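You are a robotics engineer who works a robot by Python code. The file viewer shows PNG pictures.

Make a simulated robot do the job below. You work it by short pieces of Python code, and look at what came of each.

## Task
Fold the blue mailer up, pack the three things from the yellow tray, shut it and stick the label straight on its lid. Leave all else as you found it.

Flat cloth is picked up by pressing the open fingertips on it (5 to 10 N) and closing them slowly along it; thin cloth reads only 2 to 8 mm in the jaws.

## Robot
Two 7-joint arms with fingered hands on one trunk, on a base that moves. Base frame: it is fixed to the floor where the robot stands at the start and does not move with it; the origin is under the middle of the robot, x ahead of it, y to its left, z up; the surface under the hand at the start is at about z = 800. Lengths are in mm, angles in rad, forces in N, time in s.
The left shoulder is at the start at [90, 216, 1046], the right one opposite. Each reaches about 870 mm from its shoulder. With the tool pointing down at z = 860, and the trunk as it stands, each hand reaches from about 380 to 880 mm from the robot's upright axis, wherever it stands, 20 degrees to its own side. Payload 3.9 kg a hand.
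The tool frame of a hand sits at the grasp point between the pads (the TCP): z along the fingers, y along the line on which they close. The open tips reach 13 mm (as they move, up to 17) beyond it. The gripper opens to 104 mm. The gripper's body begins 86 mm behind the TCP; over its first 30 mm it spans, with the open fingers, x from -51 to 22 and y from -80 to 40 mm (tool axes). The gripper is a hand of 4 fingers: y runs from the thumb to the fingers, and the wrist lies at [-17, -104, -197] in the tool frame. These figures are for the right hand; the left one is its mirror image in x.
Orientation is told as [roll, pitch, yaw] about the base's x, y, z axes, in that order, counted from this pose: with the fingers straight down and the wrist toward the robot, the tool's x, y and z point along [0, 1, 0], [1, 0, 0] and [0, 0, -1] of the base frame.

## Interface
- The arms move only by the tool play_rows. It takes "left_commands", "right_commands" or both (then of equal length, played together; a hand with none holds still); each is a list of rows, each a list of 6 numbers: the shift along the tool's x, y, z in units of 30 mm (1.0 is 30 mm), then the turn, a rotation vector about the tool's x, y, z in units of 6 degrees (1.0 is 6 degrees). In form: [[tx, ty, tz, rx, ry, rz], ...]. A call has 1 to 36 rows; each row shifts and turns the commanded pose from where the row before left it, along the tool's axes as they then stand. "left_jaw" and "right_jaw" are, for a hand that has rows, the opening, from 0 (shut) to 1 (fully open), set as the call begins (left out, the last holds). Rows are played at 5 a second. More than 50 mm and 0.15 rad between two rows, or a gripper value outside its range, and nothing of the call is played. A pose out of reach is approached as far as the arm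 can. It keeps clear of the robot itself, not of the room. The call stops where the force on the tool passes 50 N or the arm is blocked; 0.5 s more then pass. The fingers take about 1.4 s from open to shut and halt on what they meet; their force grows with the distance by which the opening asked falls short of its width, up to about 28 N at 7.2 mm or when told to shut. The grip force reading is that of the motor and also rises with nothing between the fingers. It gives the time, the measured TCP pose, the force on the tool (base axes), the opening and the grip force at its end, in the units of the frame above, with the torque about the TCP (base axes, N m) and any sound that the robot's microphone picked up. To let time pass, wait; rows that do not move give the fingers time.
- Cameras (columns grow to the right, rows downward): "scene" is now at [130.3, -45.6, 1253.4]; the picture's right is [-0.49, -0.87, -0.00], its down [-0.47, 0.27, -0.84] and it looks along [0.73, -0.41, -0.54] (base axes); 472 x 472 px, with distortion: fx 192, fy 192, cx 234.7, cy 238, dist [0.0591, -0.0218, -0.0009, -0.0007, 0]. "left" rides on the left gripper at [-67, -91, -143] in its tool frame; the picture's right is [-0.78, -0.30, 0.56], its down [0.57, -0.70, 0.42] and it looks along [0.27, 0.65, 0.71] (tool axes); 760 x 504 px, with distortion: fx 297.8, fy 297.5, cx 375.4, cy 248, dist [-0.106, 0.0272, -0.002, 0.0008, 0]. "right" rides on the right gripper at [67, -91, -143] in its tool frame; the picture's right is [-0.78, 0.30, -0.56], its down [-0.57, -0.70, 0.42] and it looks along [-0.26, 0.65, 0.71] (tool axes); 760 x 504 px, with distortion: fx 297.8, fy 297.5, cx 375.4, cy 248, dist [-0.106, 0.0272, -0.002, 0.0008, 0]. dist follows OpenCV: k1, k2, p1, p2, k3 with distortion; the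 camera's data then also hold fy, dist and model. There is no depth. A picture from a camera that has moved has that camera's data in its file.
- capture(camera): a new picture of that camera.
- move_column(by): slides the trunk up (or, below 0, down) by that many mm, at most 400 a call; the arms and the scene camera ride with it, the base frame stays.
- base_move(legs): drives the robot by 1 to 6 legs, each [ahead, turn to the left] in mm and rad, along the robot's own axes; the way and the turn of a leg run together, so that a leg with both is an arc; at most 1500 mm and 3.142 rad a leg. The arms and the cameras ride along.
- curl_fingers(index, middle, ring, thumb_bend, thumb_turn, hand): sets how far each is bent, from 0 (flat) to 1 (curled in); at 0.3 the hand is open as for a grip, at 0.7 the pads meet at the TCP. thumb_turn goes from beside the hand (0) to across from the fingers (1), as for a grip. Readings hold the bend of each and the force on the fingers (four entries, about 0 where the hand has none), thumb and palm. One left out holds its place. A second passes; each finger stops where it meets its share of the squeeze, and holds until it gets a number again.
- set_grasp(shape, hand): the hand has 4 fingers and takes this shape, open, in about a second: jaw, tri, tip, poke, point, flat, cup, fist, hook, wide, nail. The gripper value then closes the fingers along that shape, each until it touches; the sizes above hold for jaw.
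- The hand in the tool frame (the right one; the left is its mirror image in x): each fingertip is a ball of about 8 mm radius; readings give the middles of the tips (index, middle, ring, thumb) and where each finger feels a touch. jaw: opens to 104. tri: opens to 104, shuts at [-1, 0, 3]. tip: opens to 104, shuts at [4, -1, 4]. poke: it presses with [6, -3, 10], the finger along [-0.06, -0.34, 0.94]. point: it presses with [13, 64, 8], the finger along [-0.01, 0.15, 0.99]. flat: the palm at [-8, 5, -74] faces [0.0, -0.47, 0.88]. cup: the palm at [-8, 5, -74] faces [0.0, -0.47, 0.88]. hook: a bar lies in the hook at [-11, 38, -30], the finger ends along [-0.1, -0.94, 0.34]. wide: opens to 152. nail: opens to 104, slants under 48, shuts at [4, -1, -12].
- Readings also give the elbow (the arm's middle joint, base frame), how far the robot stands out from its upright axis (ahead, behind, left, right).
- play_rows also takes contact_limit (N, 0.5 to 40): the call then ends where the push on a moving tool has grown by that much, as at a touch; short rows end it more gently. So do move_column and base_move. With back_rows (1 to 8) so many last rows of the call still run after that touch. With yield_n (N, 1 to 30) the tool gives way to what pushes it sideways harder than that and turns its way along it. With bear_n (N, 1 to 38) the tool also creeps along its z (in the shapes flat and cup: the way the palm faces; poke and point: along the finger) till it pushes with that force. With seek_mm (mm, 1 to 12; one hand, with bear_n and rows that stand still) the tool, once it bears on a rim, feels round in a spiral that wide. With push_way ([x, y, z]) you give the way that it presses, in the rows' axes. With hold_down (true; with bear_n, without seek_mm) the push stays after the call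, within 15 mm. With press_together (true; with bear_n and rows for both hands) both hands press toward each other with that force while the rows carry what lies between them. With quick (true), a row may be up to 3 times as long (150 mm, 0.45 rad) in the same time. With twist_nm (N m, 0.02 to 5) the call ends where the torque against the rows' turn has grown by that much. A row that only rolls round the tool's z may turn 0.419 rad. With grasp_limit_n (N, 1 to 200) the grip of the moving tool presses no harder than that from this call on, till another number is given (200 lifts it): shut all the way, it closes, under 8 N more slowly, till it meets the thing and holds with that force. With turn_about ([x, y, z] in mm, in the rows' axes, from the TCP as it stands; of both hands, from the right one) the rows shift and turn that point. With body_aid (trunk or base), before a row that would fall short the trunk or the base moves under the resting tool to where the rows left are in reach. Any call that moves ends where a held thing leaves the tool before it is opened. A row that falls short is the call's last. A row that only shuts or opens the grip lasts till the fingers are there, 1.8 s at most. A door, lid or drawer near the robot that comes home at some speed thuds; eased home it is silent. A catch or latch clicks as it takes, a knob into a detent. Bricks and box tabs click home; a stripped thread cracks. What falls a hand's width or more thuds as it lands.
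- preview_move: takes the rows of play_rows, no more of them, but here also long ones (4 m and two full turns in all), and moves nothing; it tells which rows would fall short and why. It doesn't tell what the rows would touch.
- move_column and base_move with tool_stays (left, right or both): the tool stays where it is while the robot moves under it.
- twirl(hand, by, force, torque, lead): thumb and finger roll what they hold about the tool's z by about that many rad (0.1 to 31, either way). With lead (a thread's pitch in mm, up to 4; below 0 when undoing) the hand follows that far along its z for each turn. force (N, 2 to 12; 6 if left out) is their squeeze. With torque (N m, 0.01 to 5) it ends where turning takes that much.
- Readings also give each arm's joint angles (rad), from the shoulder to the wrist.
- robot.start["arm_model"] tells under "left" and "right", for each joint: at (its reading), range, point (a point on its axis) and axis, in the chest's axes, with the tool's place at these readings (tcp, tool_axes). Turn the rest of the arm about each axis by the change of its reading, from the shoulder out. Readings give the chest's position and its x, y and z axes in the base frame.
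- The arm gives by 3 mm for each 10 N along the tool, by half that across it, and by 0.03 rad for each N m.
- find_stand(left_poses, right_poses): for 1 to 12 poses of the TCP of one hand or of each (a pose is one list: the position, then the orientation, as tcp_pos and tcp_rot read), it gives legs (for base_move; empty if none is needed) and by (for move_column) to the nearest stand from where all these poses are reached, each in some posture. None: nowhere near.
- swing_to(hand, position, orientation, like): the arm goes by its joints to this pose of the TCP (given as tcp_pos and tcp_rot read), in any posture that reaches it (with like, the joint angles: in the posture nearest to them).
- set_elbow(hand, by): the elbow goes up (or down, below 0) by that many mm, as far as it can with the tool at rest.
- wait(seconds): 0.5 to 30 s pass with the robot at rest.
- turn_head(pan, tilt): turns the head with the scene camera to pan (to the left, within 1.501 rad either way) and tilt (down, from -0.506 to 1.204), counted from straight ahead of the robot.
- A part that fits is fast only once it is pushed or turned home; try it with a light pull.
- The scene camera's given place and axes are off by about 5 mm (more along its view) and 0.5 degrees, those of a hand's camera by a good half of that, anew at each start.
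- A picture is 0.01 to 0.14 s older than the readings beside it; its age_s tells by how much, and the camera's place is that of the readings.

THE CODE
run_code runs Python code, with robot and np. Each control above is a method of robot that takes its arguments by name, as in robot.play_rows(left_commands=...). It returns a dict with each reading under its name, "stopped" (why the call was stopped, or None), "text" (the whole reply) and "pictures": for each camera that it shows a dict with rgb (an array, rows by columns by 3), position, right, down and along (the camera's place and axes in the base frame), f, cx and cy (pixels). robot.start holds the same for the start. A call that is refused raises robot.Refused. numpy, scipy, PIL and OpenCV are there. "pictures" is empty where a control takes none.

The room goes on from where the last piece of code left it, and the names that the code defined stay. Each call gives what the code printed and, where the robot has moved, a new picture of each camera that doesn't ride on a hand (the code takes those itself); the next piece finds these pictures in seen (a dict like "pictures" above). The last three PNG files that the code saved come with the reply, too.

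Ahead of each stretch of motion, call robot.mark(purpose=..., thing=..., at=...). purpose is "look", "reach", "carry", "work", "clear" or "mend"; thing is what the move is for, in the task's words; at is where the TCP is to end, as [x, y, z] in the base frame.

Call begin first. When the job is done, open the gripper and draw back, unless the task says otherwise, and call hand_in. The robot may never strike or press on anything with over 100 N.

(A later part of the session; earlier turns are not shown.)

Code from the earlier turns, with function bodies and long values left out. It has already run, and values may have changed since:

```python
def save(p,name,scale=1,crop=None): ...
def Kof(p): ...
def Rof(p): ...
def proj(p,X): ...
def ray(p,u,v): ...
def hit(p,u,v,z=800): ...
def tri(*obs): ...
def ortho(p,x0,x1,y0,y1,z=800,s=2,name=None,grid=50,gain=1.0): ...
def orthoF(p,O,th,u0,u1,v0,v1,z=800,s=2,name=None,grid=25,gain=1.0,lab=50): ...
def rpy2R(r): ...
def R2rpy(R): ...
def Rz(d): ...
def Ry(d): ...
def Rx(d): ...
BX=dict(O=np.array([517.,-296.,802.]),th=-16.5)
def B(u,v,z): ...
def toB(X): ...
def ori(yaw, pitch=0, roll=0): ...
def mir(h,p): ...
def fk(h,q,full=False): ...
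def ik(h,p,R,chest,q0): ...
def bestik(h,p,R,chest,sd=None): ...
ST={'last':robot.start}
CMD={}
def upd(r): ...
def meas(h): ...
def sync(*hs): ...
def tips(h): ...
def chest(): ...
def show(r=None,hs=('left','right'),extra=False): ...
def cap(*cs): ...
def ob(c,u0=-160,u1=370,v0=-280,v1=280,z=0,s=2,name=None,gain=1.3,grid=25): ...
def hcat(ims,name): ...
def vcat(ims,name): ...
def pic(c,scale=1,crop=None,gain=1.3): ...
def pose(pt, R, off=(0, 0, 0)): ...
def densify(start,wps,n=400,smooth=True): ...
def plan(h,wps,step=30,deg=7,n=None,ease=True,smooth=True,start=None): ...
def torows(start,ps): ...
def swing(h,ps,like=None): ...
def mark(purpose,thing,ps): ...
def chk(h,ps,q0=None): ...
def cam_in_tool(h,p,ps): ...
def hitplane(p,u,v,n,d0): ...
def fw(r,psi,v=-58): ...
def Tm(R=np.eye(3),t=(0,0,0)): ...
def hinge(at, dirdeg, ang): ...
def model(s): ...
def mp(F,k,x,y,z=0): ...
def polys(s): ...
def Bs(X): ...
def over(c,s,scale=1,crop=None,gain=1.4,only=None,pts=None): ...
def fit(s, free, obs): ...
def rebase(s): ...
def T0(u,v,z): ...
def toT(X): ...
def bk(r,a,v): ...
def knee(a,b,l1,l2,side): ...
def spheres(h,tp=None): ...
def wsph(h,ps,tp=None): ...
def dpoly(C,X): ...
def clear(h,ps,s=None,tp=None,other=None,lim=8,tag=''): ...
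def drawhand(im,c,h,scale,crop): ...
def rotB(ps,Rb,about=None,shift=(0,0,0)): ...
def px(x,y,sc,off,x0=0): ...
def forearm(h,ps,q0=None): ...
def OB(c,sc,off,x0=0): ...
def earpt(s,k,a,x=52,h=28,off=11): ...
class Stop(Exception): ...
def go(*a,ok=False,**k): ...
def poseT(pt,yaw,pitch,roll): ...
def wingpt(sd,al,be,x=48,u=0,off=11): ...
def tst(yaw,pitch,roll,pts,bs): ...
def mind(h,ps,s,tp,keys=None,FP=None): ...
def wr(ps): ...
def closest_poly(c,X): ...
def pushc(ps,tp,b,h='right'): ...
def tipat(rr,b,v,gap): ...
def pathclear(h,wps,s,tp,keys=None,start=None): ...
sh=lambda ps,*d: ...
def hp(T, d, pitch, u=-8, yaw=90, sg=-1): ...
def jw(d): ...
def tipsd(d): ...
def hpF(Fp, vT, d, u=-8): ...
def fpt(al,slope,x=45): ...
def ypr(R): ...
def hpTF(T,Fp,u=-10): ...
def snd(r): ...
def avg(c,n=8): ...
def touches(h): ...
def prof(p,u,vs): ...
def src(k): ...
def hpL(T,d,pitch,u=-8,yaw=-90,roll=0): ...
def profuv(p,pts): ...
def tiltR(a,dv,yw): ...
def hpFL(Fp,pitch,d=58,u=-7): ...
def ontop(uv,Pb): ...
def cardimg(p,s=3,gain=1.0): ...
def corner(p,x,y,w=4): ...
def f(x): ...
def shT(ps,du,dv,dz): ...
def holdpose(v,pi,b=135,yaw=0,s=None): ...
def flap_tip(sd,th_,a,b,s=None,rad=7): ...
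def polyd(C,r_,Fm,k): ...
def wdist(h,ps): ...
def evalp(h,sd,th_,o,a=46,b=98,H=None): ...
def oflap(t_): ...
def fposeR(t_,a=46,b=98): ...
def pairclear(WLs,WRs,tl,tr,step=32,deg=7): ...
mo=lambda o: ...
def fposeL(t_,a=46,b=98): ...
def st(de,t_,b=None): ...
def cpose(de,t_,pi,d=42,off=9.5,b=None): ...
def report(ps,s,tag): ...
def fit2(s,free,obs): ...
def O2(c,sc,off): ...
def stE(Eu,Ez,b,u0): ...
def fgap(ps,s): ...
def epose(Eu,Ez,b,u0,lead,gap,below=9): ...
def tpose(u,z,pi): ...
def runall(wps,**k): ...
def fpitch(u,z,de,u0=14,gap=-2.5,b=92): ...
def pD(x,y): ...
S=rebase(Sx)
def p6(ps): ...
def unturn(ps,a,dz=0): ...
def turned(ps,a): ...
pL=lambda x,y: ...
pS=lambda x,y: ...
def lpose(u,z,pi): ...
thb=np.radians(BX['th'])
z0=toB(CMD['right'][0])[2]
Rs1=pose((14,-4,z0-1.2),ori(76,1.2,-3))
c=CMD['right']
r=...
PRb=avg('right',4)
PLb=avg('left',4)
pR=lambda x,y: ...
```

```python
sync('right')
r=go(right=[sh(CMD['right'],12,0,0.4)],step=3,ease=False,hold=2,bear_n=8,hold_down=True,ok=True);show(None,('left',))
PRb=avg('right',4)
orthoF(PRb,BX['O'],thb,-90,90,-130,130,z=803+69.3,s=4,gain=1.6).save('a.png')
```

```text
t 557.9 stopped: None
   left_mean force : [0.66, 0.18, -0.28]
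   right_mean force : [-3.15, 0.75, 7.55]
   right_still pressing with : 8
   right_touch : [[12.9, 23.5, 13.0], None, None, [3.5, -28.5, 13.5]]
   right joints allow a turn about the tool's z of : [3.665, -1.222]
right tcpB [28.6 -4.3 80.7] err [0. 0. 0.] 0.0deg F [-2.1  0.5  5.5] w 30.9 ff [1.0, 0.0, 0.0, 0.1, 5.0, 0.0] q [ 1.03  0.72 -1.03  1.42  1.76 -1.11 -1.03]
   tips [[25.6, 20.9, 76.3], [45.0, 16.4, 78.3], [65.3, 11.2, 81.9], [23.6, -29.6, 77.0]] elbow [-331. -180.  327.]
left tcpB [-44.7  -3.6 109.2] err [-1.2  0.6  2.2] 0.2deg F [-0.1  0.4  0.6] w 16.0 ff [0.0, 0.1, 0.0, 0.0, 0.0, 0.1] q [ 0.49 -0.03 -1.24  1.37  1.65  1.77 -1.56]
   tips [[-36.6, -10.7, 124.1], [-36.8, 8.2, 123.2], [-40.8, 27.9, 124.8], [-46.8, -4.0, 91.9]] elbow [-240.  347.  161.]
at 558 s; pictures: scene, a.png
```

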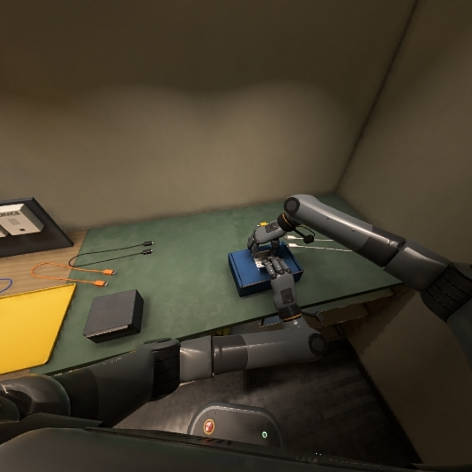

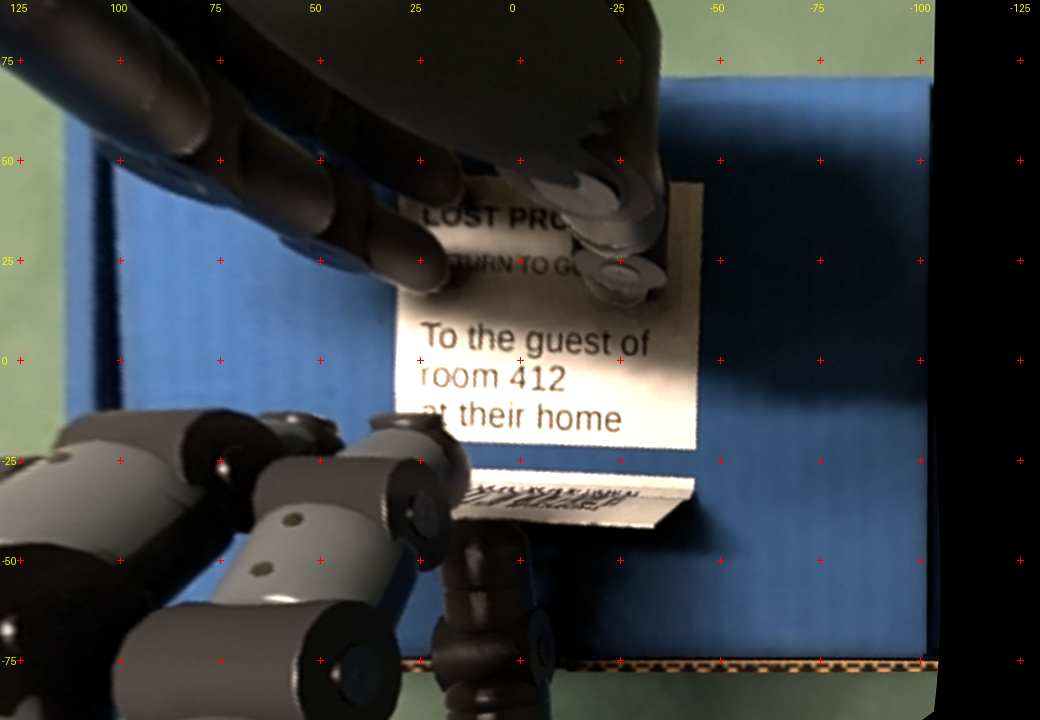

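```python
import inspect
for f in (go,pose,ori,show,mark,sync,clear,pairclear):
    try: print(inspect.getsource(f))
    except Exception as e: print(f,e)
ps=avg('scene',3); pl=avg('left',3); pr=avg('right',3)
print(type(ps))
```

```text
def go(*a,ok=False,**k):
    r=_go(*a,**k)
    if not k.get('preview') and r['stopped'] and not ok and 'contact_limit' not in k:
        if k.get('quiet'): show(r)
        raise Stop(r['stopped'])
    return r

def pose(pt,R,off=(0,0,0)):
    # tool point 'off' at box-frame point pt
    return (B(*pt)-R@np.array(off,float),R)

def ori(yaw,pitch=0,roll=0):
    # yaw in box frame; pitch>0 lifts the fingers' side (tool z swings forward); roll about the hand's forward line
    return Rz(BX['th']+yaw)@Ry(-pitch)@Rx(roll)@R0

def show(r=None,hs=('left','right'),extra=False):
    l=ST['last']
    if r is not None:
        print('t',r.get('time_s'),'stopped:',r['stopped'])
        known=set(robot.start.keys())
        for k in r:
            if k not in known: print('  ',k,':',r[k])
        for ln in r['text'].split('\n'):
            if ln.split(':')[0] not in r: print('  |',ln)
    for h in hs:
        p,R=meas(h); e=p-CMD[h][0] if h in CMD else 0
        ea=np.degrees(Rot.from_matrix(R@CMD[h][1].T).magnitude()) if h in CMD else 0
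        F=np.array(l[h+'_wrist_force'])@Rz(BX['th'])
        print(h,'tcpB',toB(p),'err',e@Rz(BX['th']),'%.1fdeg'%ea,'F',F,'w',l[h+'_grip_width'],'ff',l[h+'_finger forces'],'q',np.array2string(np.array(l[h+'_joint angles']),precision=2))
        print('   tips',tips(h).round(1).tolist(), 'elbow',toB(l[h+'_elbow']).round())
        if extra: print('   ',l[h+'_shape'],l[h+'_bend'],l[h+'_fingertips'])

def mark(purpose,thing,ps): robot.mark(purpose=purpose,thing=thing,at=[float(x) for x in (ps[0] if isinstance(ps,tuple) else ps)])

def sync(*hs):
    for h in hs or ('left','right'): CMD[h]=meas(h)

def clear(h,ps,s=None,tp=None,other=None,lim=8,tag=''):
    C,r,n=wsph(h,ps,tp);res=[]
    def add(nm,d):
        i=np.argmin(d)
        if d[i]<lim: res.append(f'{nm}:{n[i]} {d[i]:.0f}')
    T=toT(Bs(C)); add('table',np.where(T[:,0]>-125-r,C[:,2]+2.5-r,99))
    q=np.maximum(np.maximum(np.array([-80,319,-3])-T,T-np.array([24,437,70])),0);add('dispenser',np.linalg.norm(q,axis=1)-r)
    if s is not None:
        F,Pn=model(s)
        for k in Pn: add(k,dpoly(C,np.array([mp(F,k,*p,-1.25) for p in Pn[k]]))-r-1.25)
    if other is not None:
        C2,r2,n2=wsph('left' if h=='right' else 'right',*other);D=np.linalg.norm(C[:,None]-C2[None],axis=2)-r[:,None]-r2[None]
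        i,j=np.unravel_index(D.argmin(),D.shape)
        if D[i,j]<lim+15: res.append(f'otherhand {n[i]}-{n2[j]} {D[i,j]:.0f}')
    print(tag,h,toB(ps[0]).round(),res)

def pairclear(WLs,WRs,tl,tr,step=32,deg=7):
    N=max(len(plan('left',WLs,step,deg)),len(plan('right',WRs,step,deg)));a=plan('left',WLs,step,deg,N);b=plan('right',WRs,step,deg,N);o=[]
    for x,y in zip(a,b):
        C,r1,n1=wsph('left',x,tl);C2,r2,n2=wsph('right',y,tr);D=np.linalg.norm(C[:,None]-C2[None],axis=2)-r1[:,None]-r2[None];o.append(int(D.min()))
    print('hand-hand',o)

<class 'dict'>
at 558 s; pictures: none, as the robot has not moved
```

```python
show()
```

```text
left tcpB [-44.7  -3.6 109.2] err [-1.2  0.6  2.2] 0.2deg F [-0.1  0.4  0.6] w 16.0 ff [0.0, 0.1, 0.0, 0.0, 0.0, 0.1] q [ 0.49 -0.03 -1.24  1.37  1.65  1.77 -1.56]
   tips [[-36.6, -10.7, 124.1], [-36.8, 8.2, 123.2], [-40.8, 27.9, 124.8], [-46.8, -4.0, 91.9]] elbow [-240.  347.  161.]
right tcpB [28.6 -4.3 80.7] err [0. 0. 0.] 0.0deg F [-2.1  0.5  5.5] w 30.9 ff [1.0, 0.0, 0.0, 0.1, 5.0, 0.0] q [ 1.03  0.72 -1.03  1.42  1.76 -1.11 -1.03]
   tips [[25.6, 20.9, 76.3], [45.0, 16.4, 78.3], [65.3, 11.2, 81.9], [23.6, -29.6, 77.0]] elbow [-331. -180.  327.]
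at 558 s; pictures: none, as the robot has not moved
```

```python
pic(ps,5,(170,130,370,330),1.3).save('s.png'); pic(pl,1.5,None,1.4).save('l.png'); pic(pr,1.5,None,1.4).save('r.png')
print(ST['last']['left_fingertips']); print(ST['last']['right_fingertips'])
```

```text
[[-7.8, 16.3, 3.7], [11.2, 16.1, 3.8], [30.8, 17.2, -0.5], [0.2, -17.2, 2.7]]
[[9.3, 23.7, 4.3], [-10.7, 24.0, 3.2], [-31.8, 23.9, 0.6], [-1.1, -25.8, 3.4]]
at 558 s; pictures: s.png, l.png, r.png
```

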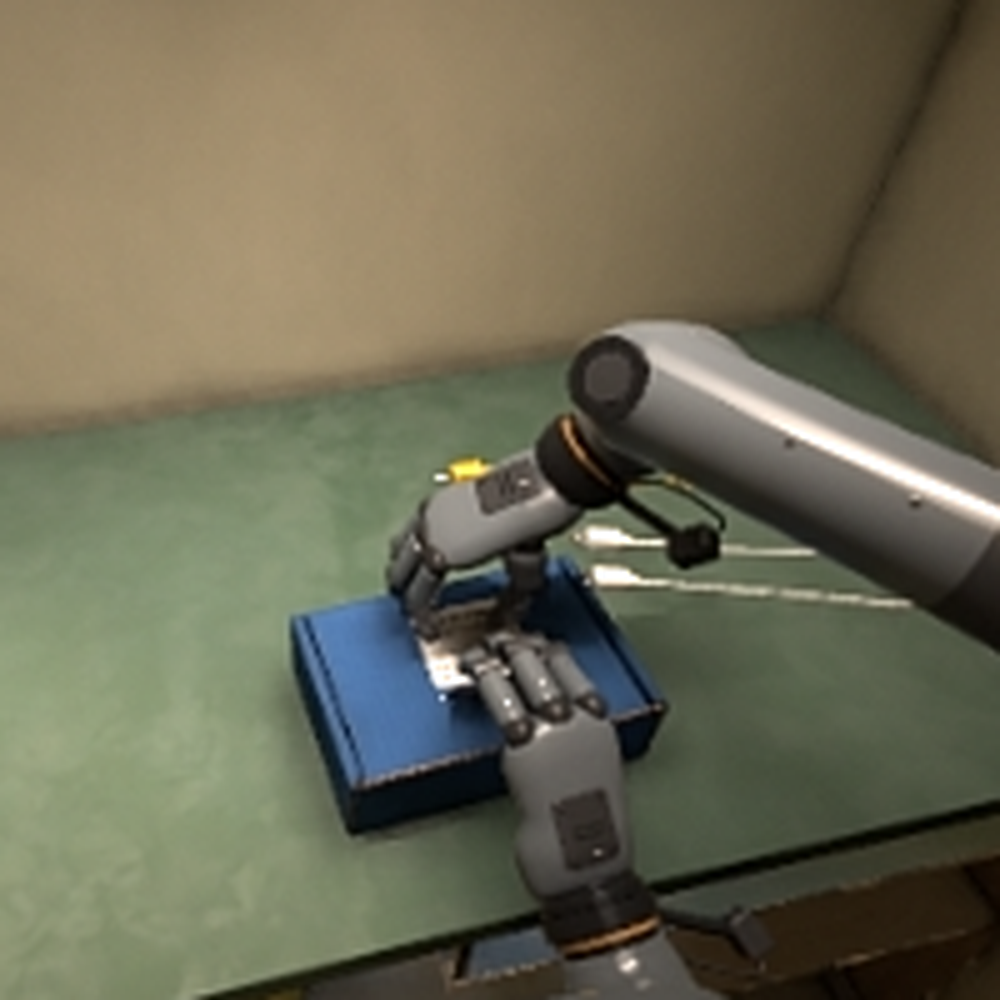

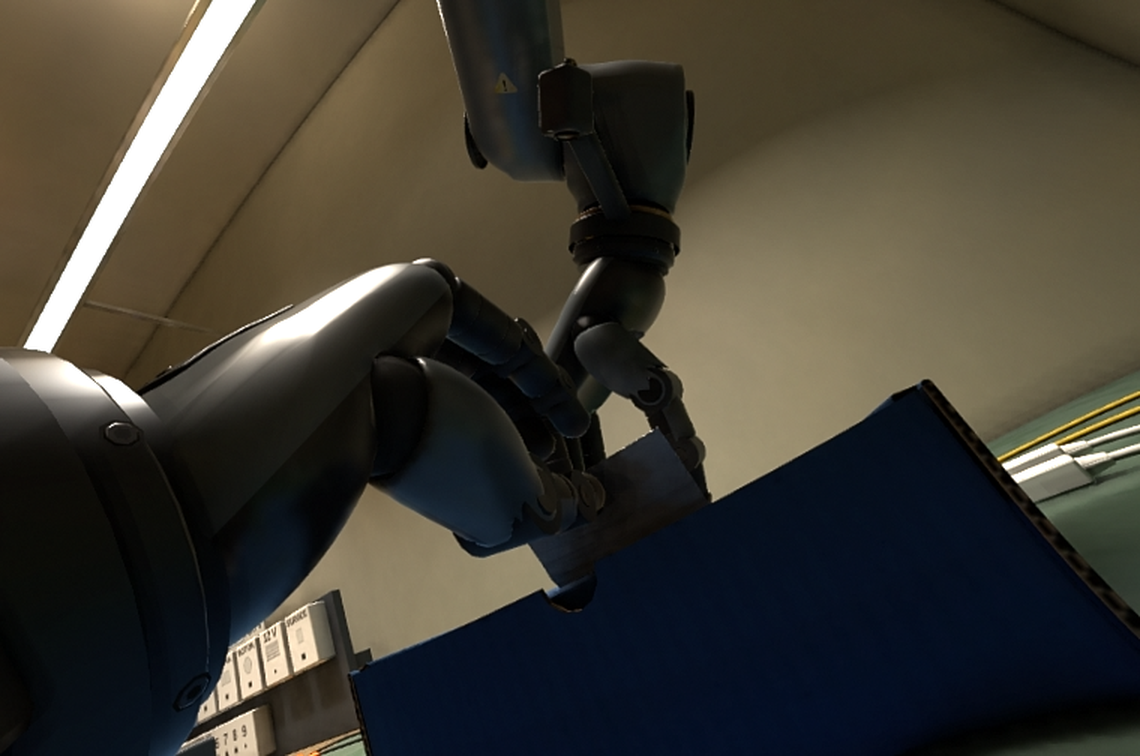

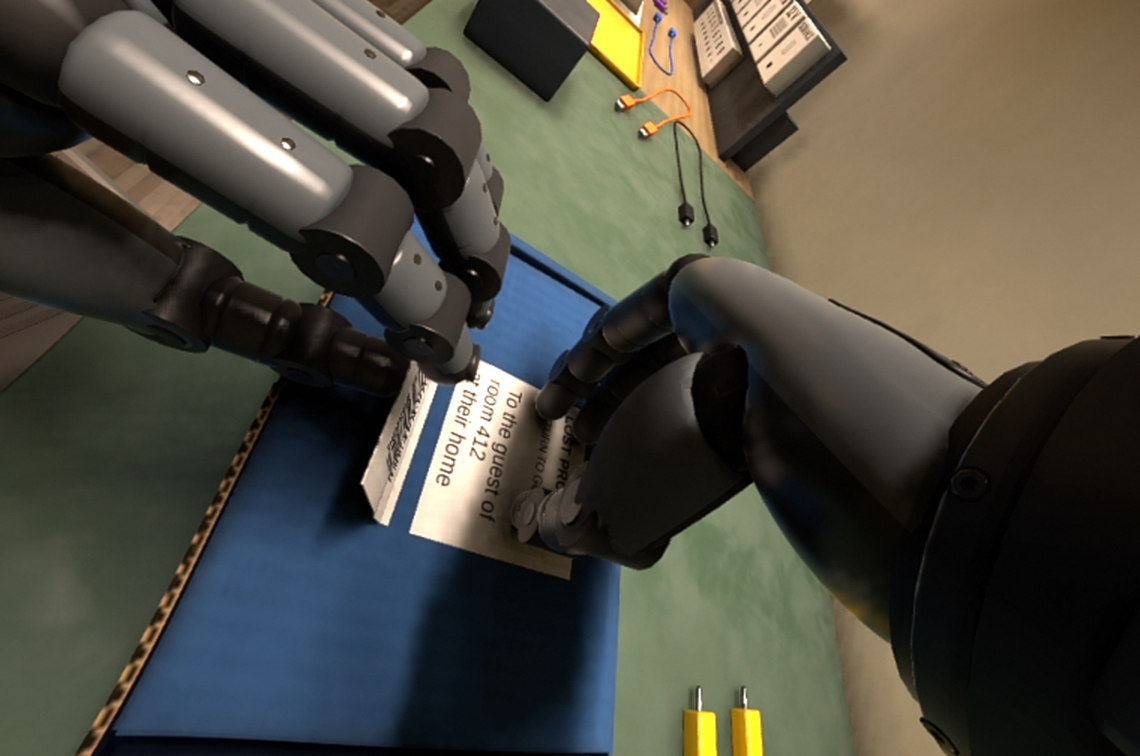

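```python
p0,R0_=CMD['left']
print(toB(p0))
W=[sh(CMD['left'],-38,0,1)]
mark('clear','label',W[-1])
r=go(left=W,step=10,ease=False,contact_limit=4)
show(None,('right',))
pr=avg('right',2); pic(pr,1.5,None,1.4).save('r.png')
```

```text
[-43.5  -4.1 107. ]
t 559.9 stopped: None
   right_still pressing with : 8
   right_touch : [None, None, None, [4.3, -27.1, 12.1]]
   left joints allow a turn about the tool's z of : [1.571, -0.175]
left tcpB [-82.7  -6.  109.8] err [-1.2 -1.8  1.8] 0.1deg F [ 0.4  0.6 -0.2] w 15.5 ff [0.0, 0.0, 0.0, 0.0, 0.1, 0.0] q [ 0.56 -0.03 -1.38  1.4   1.73  1.92 -1.6 ]
   tips [[-74.6, -13.1, 124.7], [-74.8, 5.8, 123.8], [-78.8, 25.5, 125.4], [-84.8, -6.4, 92.5]] elbow [-232.  337.  166.]
right tcpB [27.9 -4.1 79.6] err [-0.8  0.3 -1.1] 0.4deg F [-0.8 -0.3  6.3] w 33.9 ff [0.2, 0.1, 0.1, 0.1, 6.3, 0.1] q [ 1.03  0.71 -1.03  1.42  1.76 -1.11 -1.03]
   tips [[25.2, 20.4, 76.1], [44.1, 16.7, 77.2], [64.4, 11.5, 80.8], [21.8, -26.1, 77.7]] elbow [-331. -180.  327.]
at 560 s; pictures: scene, r.png
```

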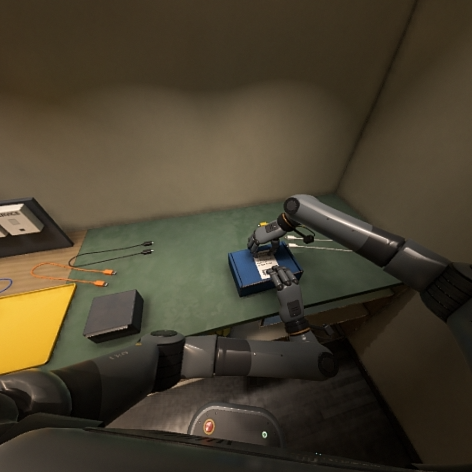

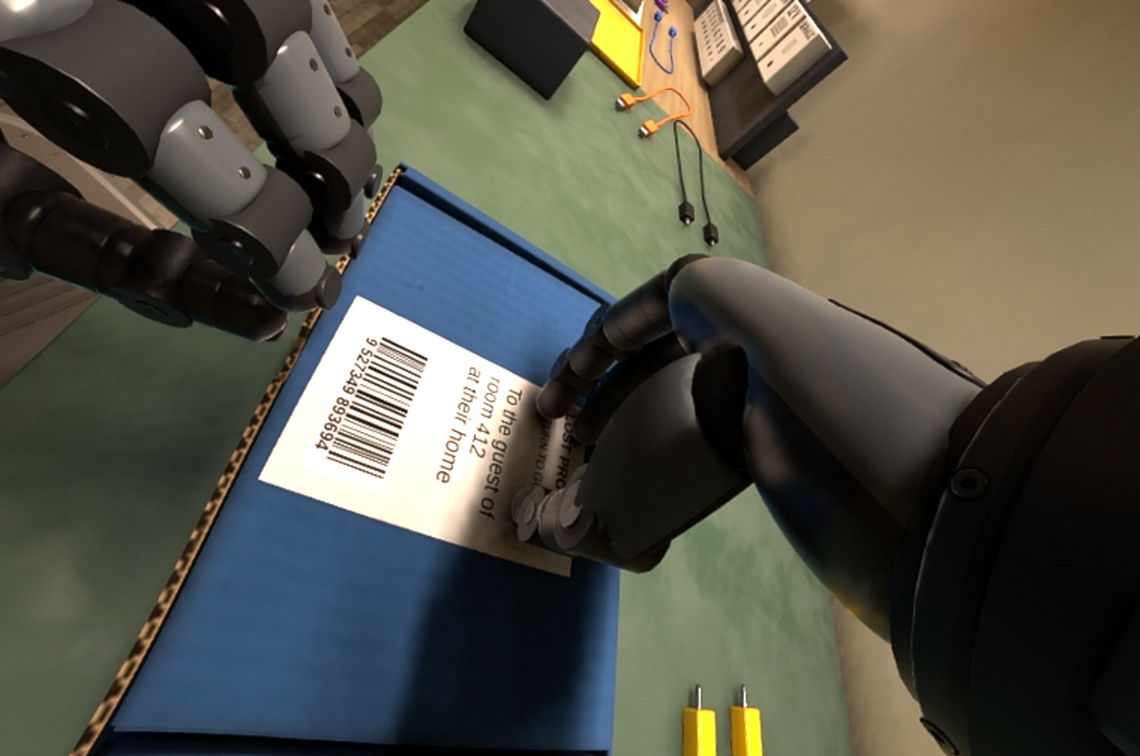

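```python
orthoF(pr,BX['O'],thb,-90,90,-130,130,z=803+66.5,s=4,gain=1.2).save('o.png')
sync('left')
WL=[pose((-120,25,125),ori(0,70,0)),pose((-130,120,160),ori(-10,58,0)),pose((-110,210,185),ori(-18,45,0))]
Rp=ori(76,1.2,-3)
WR=[pose((26,-4.5,89),Rp),pose((-10,-5.5,92),Rp),pose((-47,-6,88),Rp),pose((-52,-6,81),Rp)]
tl=np.array(ST['last']['left_fingertips']); tr=np.array(ST['last']['right_fingertips'])
sync('right')
go(left=WL,right=WR,preview=True)
pairclear(WL,WR,tl,tr)
for w in WL: clear('left',w,S,tl,lim=25)
```

```text
11 rows: left hand would fall short: row 8, 9, 10, 11 (row 8: the arm would meet the robot's body; short by 27.0 mm and 0.07 rad; another posture of the arm reaches the last pose; with body_aid the robot looks for a place from which the rows are in reach)
left fingertips at the last pose, as now bent (base frame): [[479.0, -200.0, 996.0], [489.0, -183.0, 996.0], [497.0, -165.0, 1000.0], [462.0, -181.0, 973.0]]
right fingertips at the last pose, as now bent (base frame): [[489.0, -386.0, 878.0], [507.0, -393.0, 878.0], [526.0, -403.0, 883.0], [477.0, -432.0, 878.0]]
hand-hand [80, 92, 97, 91, 90, 95, 105, 119, 134, 143]
 left [-120.   25.  125.] []
 left [-130.  120.  160.] []
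 left [-110.  210.  185.] []
at 560 s; pictures: scene, o.png
```

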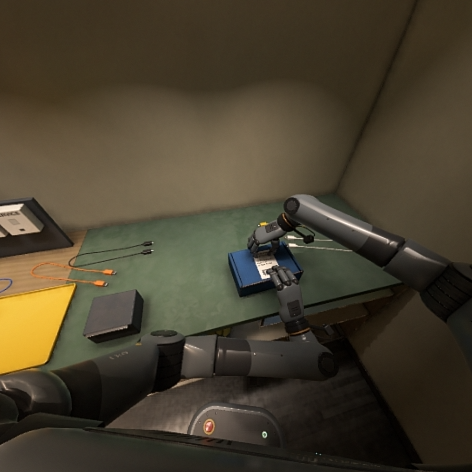

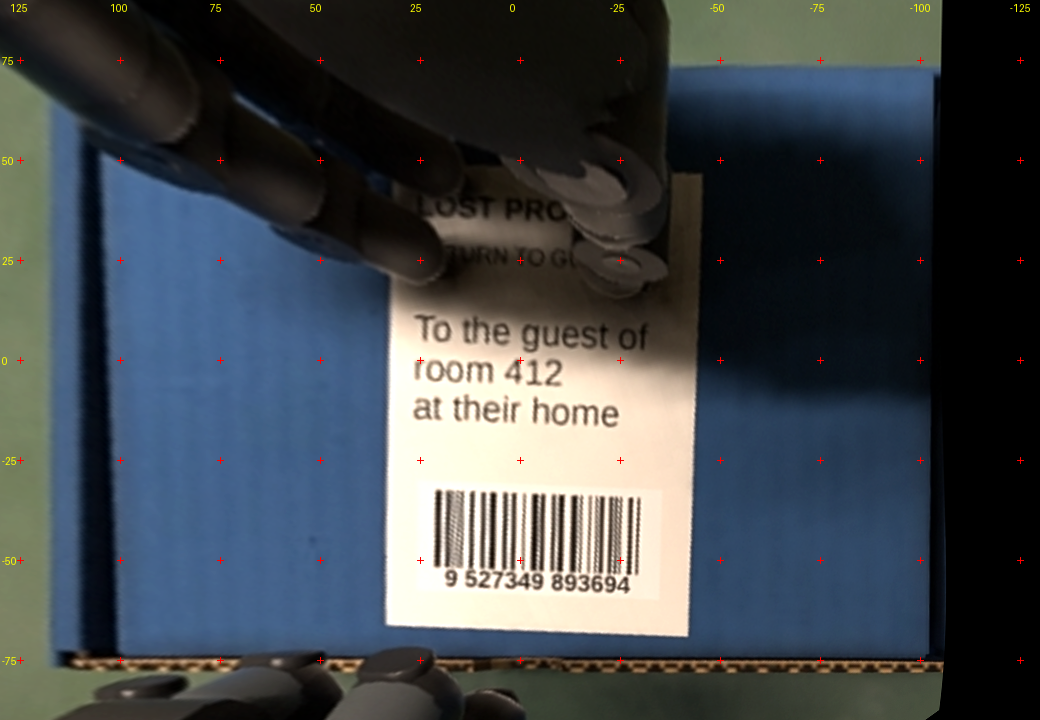

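```python
opts={
'a':[pose((-112,25,128),ori(-3,68,0)),pose((-95,120,170),ori(-20,52,0)),pose((-50,220,200),ori(-35,35,0))],
'b':[pose((-112,25,128),ori(-3,68,0)),pose((-105,120,160),ori(-25,55,0)),pose((-85,220,180),ori(-45,40,0))],
'c':[pose((-108,25,130),ori(0,68,0)),pose((-80,120,170),ori(-10,58,0)),pose((-30,220,200),ori(-18,45,0))],
}
for k,W in opts.items():
    print(k); go(left=W,right=WR,preview=True); pairclear(W,WR,tl,tr)
    for w in plan('left',W,32,7): 
        pass
    pathclear('left',W,S,tl)
```

```text
a
11 rows: left hand would fall short: row 8, 9, 10, 11 (row 8: joint 4, 5, 6 at its end (1 is at the shoulder); short by 28.0 mm and 0.087 rad; another posture of the arm reaches the last pose; with body_aid the robot looks for a place from which the rows are in reach)
left fingertips at the last pose, as now bent (base frame): [[537.0, -205.0, 1008.0], [550.0, -192.0, 1008.0], [564.0, -177.0, 1012.0], [523.0, -179.0, 990.0]]
right fingertips at the last pose, as now bent (base frame): [[489.0, -386.0, 878.0], [507.0, -393.0, 878.0], [526.0, -403.0, 883.0], [477.0, -432.0, 878.0]]
hand-hand [78, 90, 90, 80, 74, 72, 81, 98, 119, 139, 149]
{}
b
11 rows: left hand would fall short: row 7, 8, 9, 10, 11 (row 7: joint 4 at its end (1 is at the shoulder); short by 7.0 mm and 0.035 rad; another posture of the arm reaches the last pose; with body_aid the robot looks for a place from which the rows are in reach)
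left fingertips at the last pose, as now bent (base frame): [[499.0, -198.0, 990.0], [515.0, -188.0, 990.0], [531.0, -175.0, 994.0], [491.0, -172.0, 969.0]]
right fingertips at the last pose, as now bent (base frame): [[489.0, -386.0, 878.0], [507.0, -393.0, 878.0], [526.0, -403.0, 883.0], [477.0, -432.0, 878.0]]
hand-hand [78, 90, 91, 83, 79, 80, 88, 102, 122, 140, 150]
{}
c
11 rows: left hand would fall short: row 9, 10, 11 (row 9: joint 4, 6 at its end (1 is at the shoulder); short by 31.0 mm and 0.07 rad; another posture of the arm reaches the last pose; with body_aid the robot looks for a place from which the rows are in reach)
left fingertips at the last pose, as now bent (base frame): [[560.0, -206.0, 1011.0], [569.0, -189.0, 1011.0], [577.0, -171.0, 1014.0], [543.0, -187.0, 988.0]]
right fingertips at the last pose, as now bent (base frame): [[489.0, -386.0, 878.0], [507.0, -393.0, 878.0], [526.0, -403.0, 883.0], [477.0, -432.0, 878.0]]
hand-hand [78, 89, 84, 72, 61, 60, 73, 94, 120, 141, 151]
{}
at 560 s; pictures: scene
```

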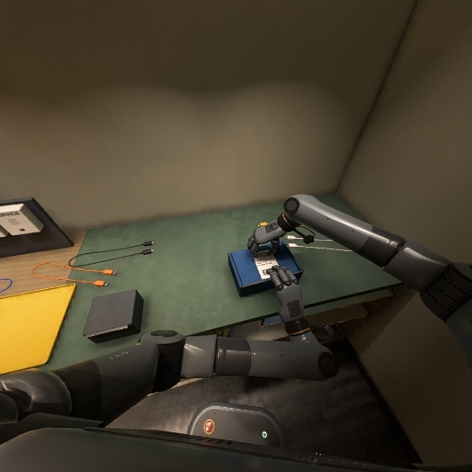

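```python
opts={
'd':[pose((-108,25,122),ori(-5,72,0)),pose((-105,100,135),ori(-22,68,0)),pose((-85,190,145),ori(-40,62,0))],
'e':[pose((-108,25,122),ori(-5,72,0)),pose((-100,100,135),ori(-18,70,0)),pose((-70,190,145),ori(-28,68,0))],
'f':[pose((-108,25,122),ori(-8,72,0)),pose((-105,100,130),ori(-28,70,0)),pose((-100,185,135),ori(-50,68,0))],
}
for k,W in opts.items():
    print(k); go(left=W,right=WR,preview=True); pairclear(W,WR,tl,tr)
    pathclear('left',W,S,tl); clear('left',W[-1],S,tl,lim=60)
```

```text
d
10 rows: every row is in reach
left fingertips at the last pose, as now bent (base frame): [[492.0, -224.0, 960.0], [507.0, -212.0, 960.0], [521.0, -197.0, 962.0], [488.0, -206.0, 931.0]]
right fingertips at the last pose, as now bent (base frame): [[489.0, -385.0, 878.0], [508.0, -393.0, 878.0], [526.0, -402.0, 883.0], [477.0, -432.0, 878.0]]
hand-hand [79, 90, 84, 76, 76, 81, 93, 108, 117]
{}
 left [-85. 190. 145.] []
e
10 rows: every row is in reach
left fingertips at the last pose, as now bent (base frame): [[509.0, -226.0, 961.0], [521.0, -211.0, 961.0], [531.0, -193.0, 963.0], [504.0, -211.0, 930.0]]
right fingertips at the last pose, as now bent (base frame): [[489.0, -385.0, 878.0], [508.0, -393.0, 878.0], [526.0, -402.0, 883.0], [477.0, -432.0, 878.0]]
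hand-hand [79, 90, 84, 74, 71, 74, 86, 102, 111]
{}
 left [-70. 190. 145.] []
f
10 rows: every row is in reach
left fingertips at the last pose, as now bent (base frame): [[474.0, -225.0, 951.0], [490.0, -216.0, 951.0], [506.0, -203.0, 953.0], [474.0, -209.0, 921.0]]
right fingertips at the last pose, as now bent (base frame): [[489.0, -385.0, 878.0], [508.0, -393.0, 878.0], [526.0, -402.0, 883.0], [477.0, -432.0, 878.0]]
hand-hand [78, 91, 87, 80, 76, 78, 87, 100, 114, 122]
{}
 left [-100.  185.  135.] []
at 560 s; pictures: scene
```

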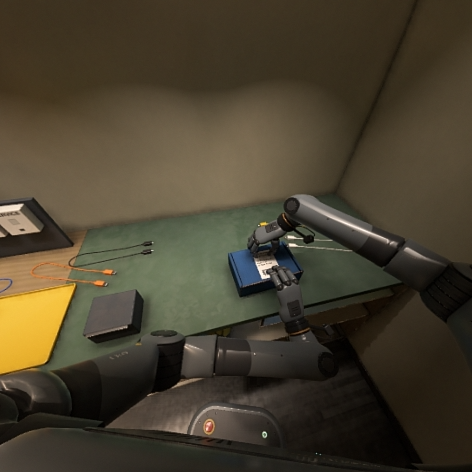

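```python
WL=opts['d']
WR=[pose((26,-4.3,88),Rp),pose((-10,-4.3,93),Rp),pose((-45,-4.2,88),Rp),pose((-50,-4,81),Rp)]
for p in plan('right',WR,30,7,10): print(toB(p[0]).round(1))
mark('reach','label',WR[-1])
r=go(left=WL,right=WR)
pr=avg('right',2); pic(pr,1.5,None,1.2).save('r.png')
pl=avg('left',2); pic(pl,1.5,None,1.4).save('l.png')
```

```text
[27.4 -4.1 83.4]
[23.1 -4.4 89.5]
[12.4 -4.5 91.6]
[ 1.5 -4.4 92.6]
[-9.5 -4.3 93. ]
[-20.4  -4.3  92.6]
[-31.2  -4.3  91.4]
[-41.9  -4.3  89.1]
[-48.2  -4.1  84.4]
[-50.  -4.  81.]
t 562.8 stopped: None
   left joints allow a turn about the tool's z of : [0.349, -2.269]
   right joints allow a turn about the tool's z of : [2.618, -2.618]
left tcpB [-85.8 191.8 145.6] err [-0.8  1.8  0.6] 0.2deg F [ 0.1 -0.1 -0.7] w 15.6 ff [0.0, 0.0, 0.0, 0.0, 0.0, 0.0] q [ 1.27  0.99 -2.23  2.51  2.1   1.82 -1.07]
   tips [[-82.5, 178.8, 158.3], [-70.3, 193.4, 158.0], [-60.2, 210.5, 161.0], [-90.1, 195.5, 129.1]] elbow [-63. 520. 388.]
right tcpB [-48.7  -3.2  78.6] err [ 1.3  0.8 -2.4] 0.5deg F [-0.3 -0.5  0.2] w 30.1 ff [0.0, 0.0, 0.0, 0.0, 0.1, 0.1] q [ 0.89  0.96 -1.02  1.81  1.73 -1.02 -0.92]
   tips [[-51.3, 21.3, 74.8], [-32.2, 17.5, 76.6], [-12.0, 12.1, 80.3], [-54.4, -25.7, 75.0]] elbow [-400. -224.  328.]
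at 563 s; pictures: scene, r.png, l.png
```

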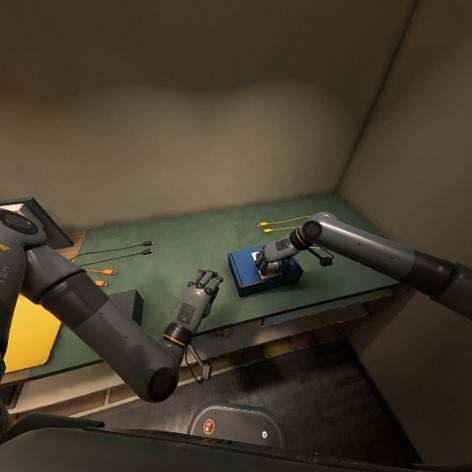

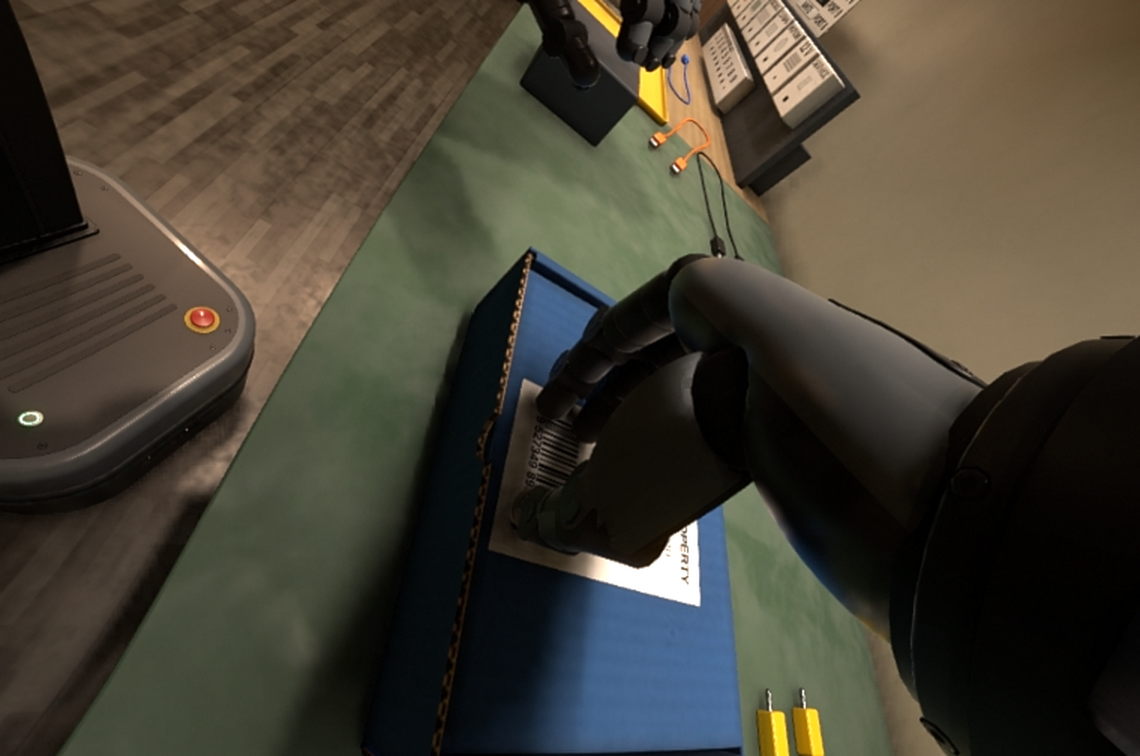

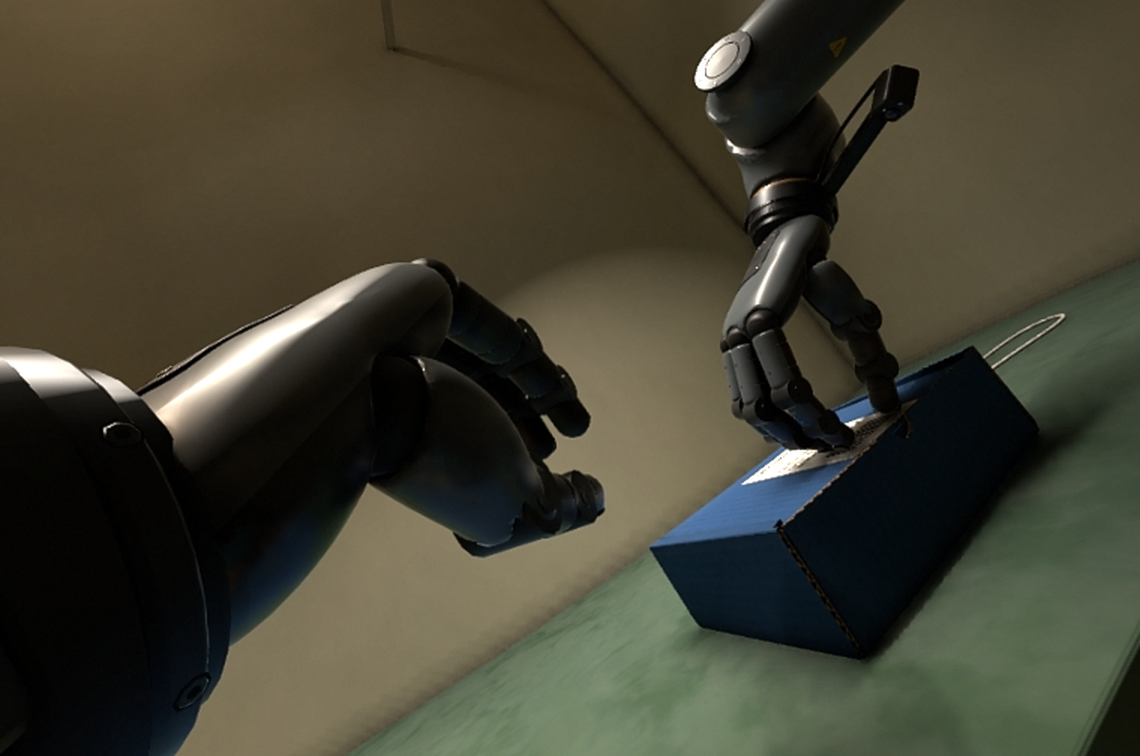

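```python
sync('right')
c=CMD['right']
end=sh(c,88,-1.5,3.2)
mark('work','label',end)
rows=[c]*7+plan('right',[end],8,7)+[end]*2
print(len(rows))
r=go(right=rows,raw=True,bear_n=8)
pr=avg('right',2); pic(pr,1.5,None,1.2).save('r.png')
orthoF(pr,BX['O'],thb,-90,90,-130,130,z=803+66.5,s=4,gain=1.2).save('o.png')
pl=avg('left',2); pic(pl,3,(400,200,740,470),1.5).save('l.png')
```

```text
23
t 567.8 stopped: None
   left_mean force : [-0.15, 0.18, 0.18]
   right_mean force : [-3.1, 0.8, 8.41]
   right_touch : [None, None, None, [4.1, -27.7, 13.2]]
   right joints allow a turn about the tool's z of : [2.967, -0.873]
right tcpB [38.7 -3.5 81.4] err [0. 0. 0.] 0.0deg F [-3.2 -0.3  8.9] w 29.3 ff [0.0, 0.0, 0.1, 0.0, 9.2, 0.0] q [ 1.03  0.68 -1.    1.37  1.75 -1.13 -1.05]
   tips [[36.2, 20.9, 77.5], [55.2, 17.0, 79.3], [75.4, 11.6, 83.0], [32.8, -27.0, 76.9]] elbow [-323. -172.  320.]
at 568 s; pictures: scene, r.png, o.png, l.png
```

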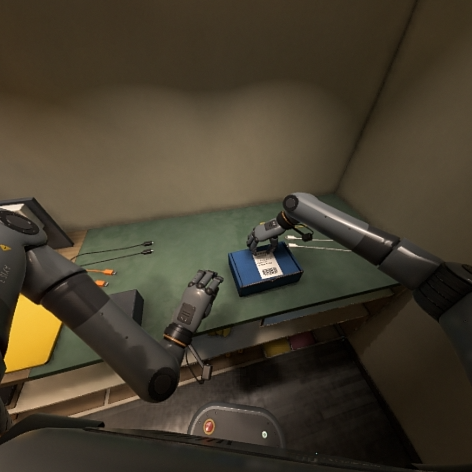

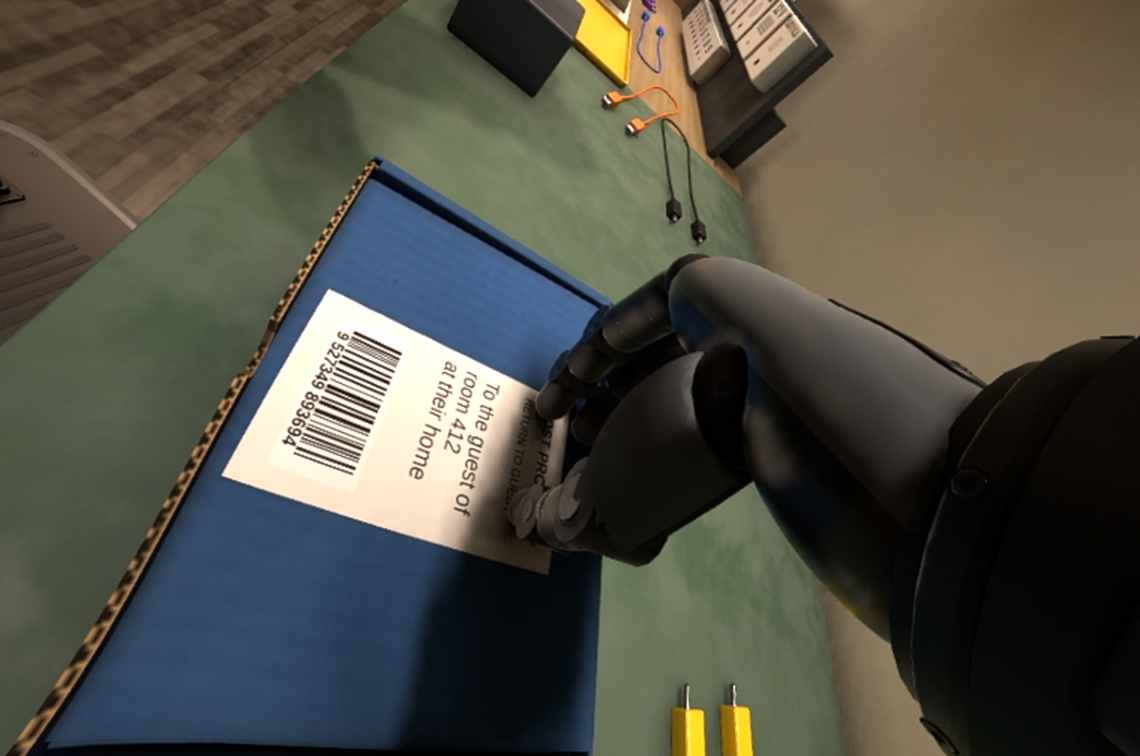

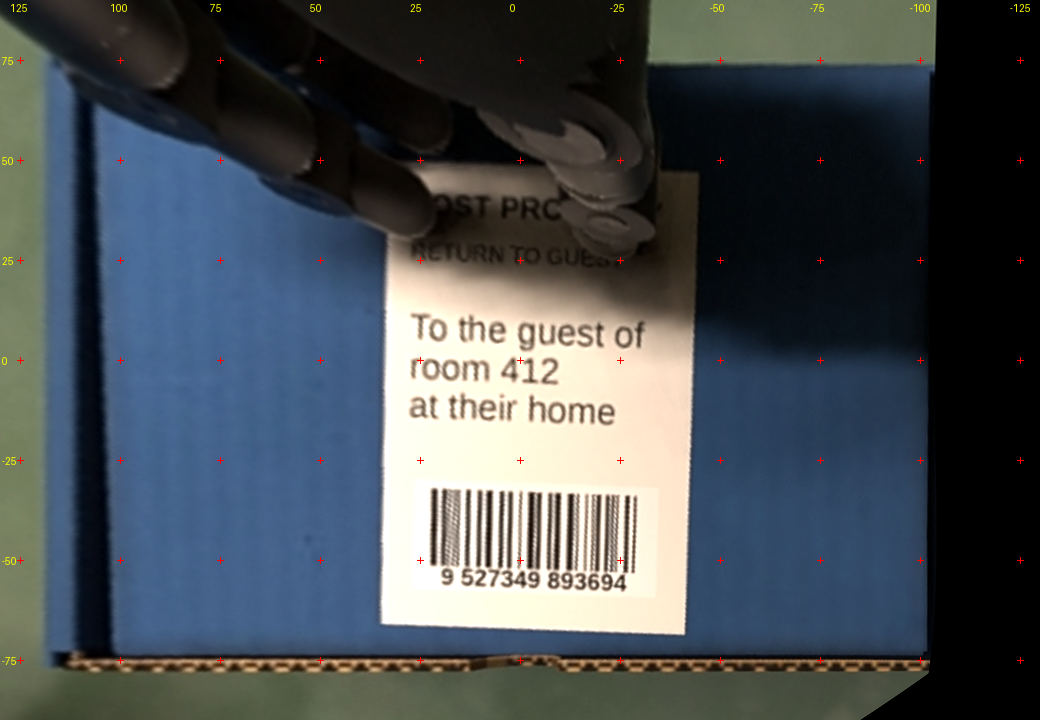

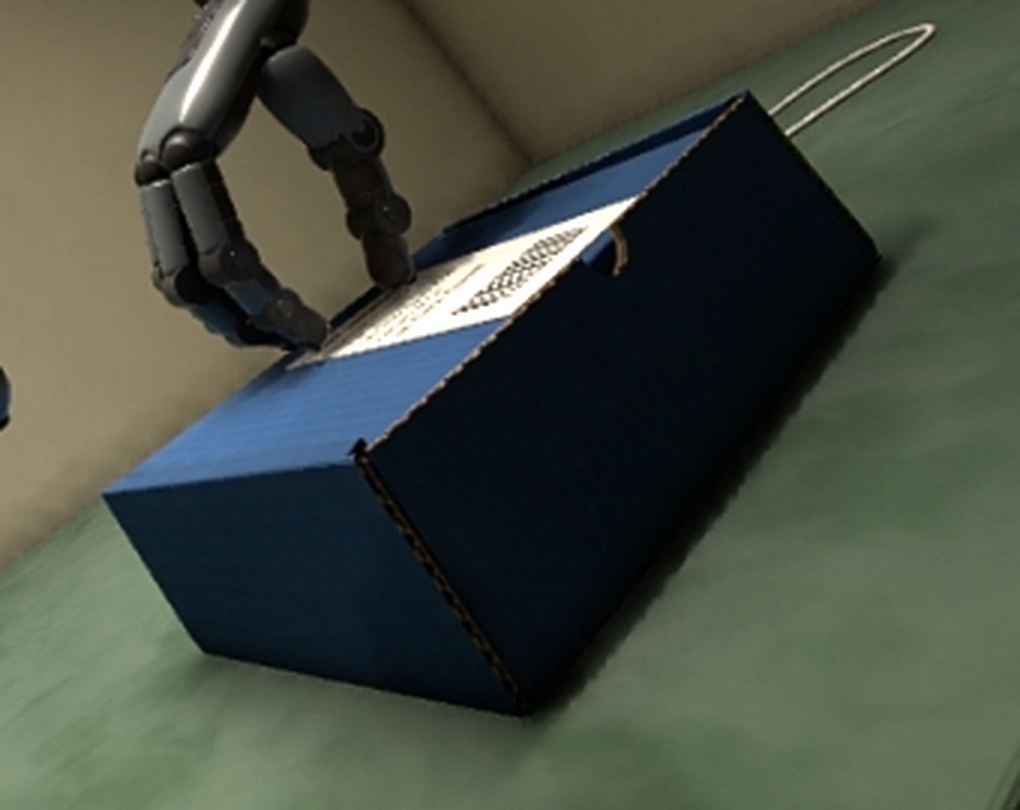

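```python
sync('right')
Rq=ori(76,-4,-1)
print(toB(CMD['right'][0]))
WR=[pose((35,-3.5,90),ori(76,0.5,-3)),pose((-5,-4,95),ori(76,-2,-2)),pose((-44,-5,90),Rq),pose((-49,-5.5,82),Rq)]
tr=np.array(ST['last']['right_fingertips'])
print([toB(WR[-1][0]+WR[-1][1]@t).round(1).tolist() for t in tr])
mark('work','label',pose((-49,-5.5,78),Rq))
r=go(right=WR,n=8)
sync('right')
r=go(right=[CMD['right']],raw=True,hold=7,bear_n=8)
pl=avg('left',2); pic(pl,3,(400,200,740,470),1.5).save('l.png')
pr=avg('right',2); pic(pr,1.5,None,1.2).save('r.png')
```

```text
[38.7 -3.5 81.4]
[[-52.0, 18.5, 76.3], [-32.8, 14.9, 77.3], [-12.4, 9.9, 80.3], [-54.8, -29.3, 79.8]]
t 569.7 stopped: None
   right_touch : [[10.4, 24.8, 12.4], None, None, None]
   right joints allow a turn about the tool's z of : [2.443, -2.618]
right tcpB [-46.2  -7.8  78.6] err [ 2.8 -2.3 -3.4] 0.6deg F [0.7 0.2 3.6] w 31.9 ff [3.5, 0.0, 0.1, 0.1, 0.0, 0.0] q [ 0.92  0.91 -1.03  1.78  1.66 -1.11 -0.86]
   tips [[-49.4, 16.2, 73.1], [-30.2, 12.7, 74.1], [-9.7, 7.9, 77.1], [-51.8, -31.7, 77.4]] elbow [-383. -220.  327.]
t 571.8 stopped: None
   left_mean force : [0.03, 0.1, -0.16]
   right_mean force : [-0.18, 0.23, 7.4]
   right_touch : [[12.2, 25.5, 12.7], [-13.7, 20.9, 12.8], None, None]
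   right joints allow a turn about the tool's z of : [3.316, -2.618]
right tcpB [-46.1  -7.5  78.3] err [0. 0. 0.] 0.0deg F [ 0.5 -0.1  8. ] w 32.4 ff [4.6, 2.8, 0.1, 0.0, 0.0, 0.0] q [ 0.92  0.91 -1.02  1.77  1.67 -1.11 -0.86]
   tips [[-48.5, 17.7, 73.4], [-29.9, 12.3, 73.1], [-9.5, 8.2, 77.0], [-51.7, -31.4, 77.0]] elbow [-382. -218.  328.]
at 572 s; pictures: scene, l.png, r.png
```

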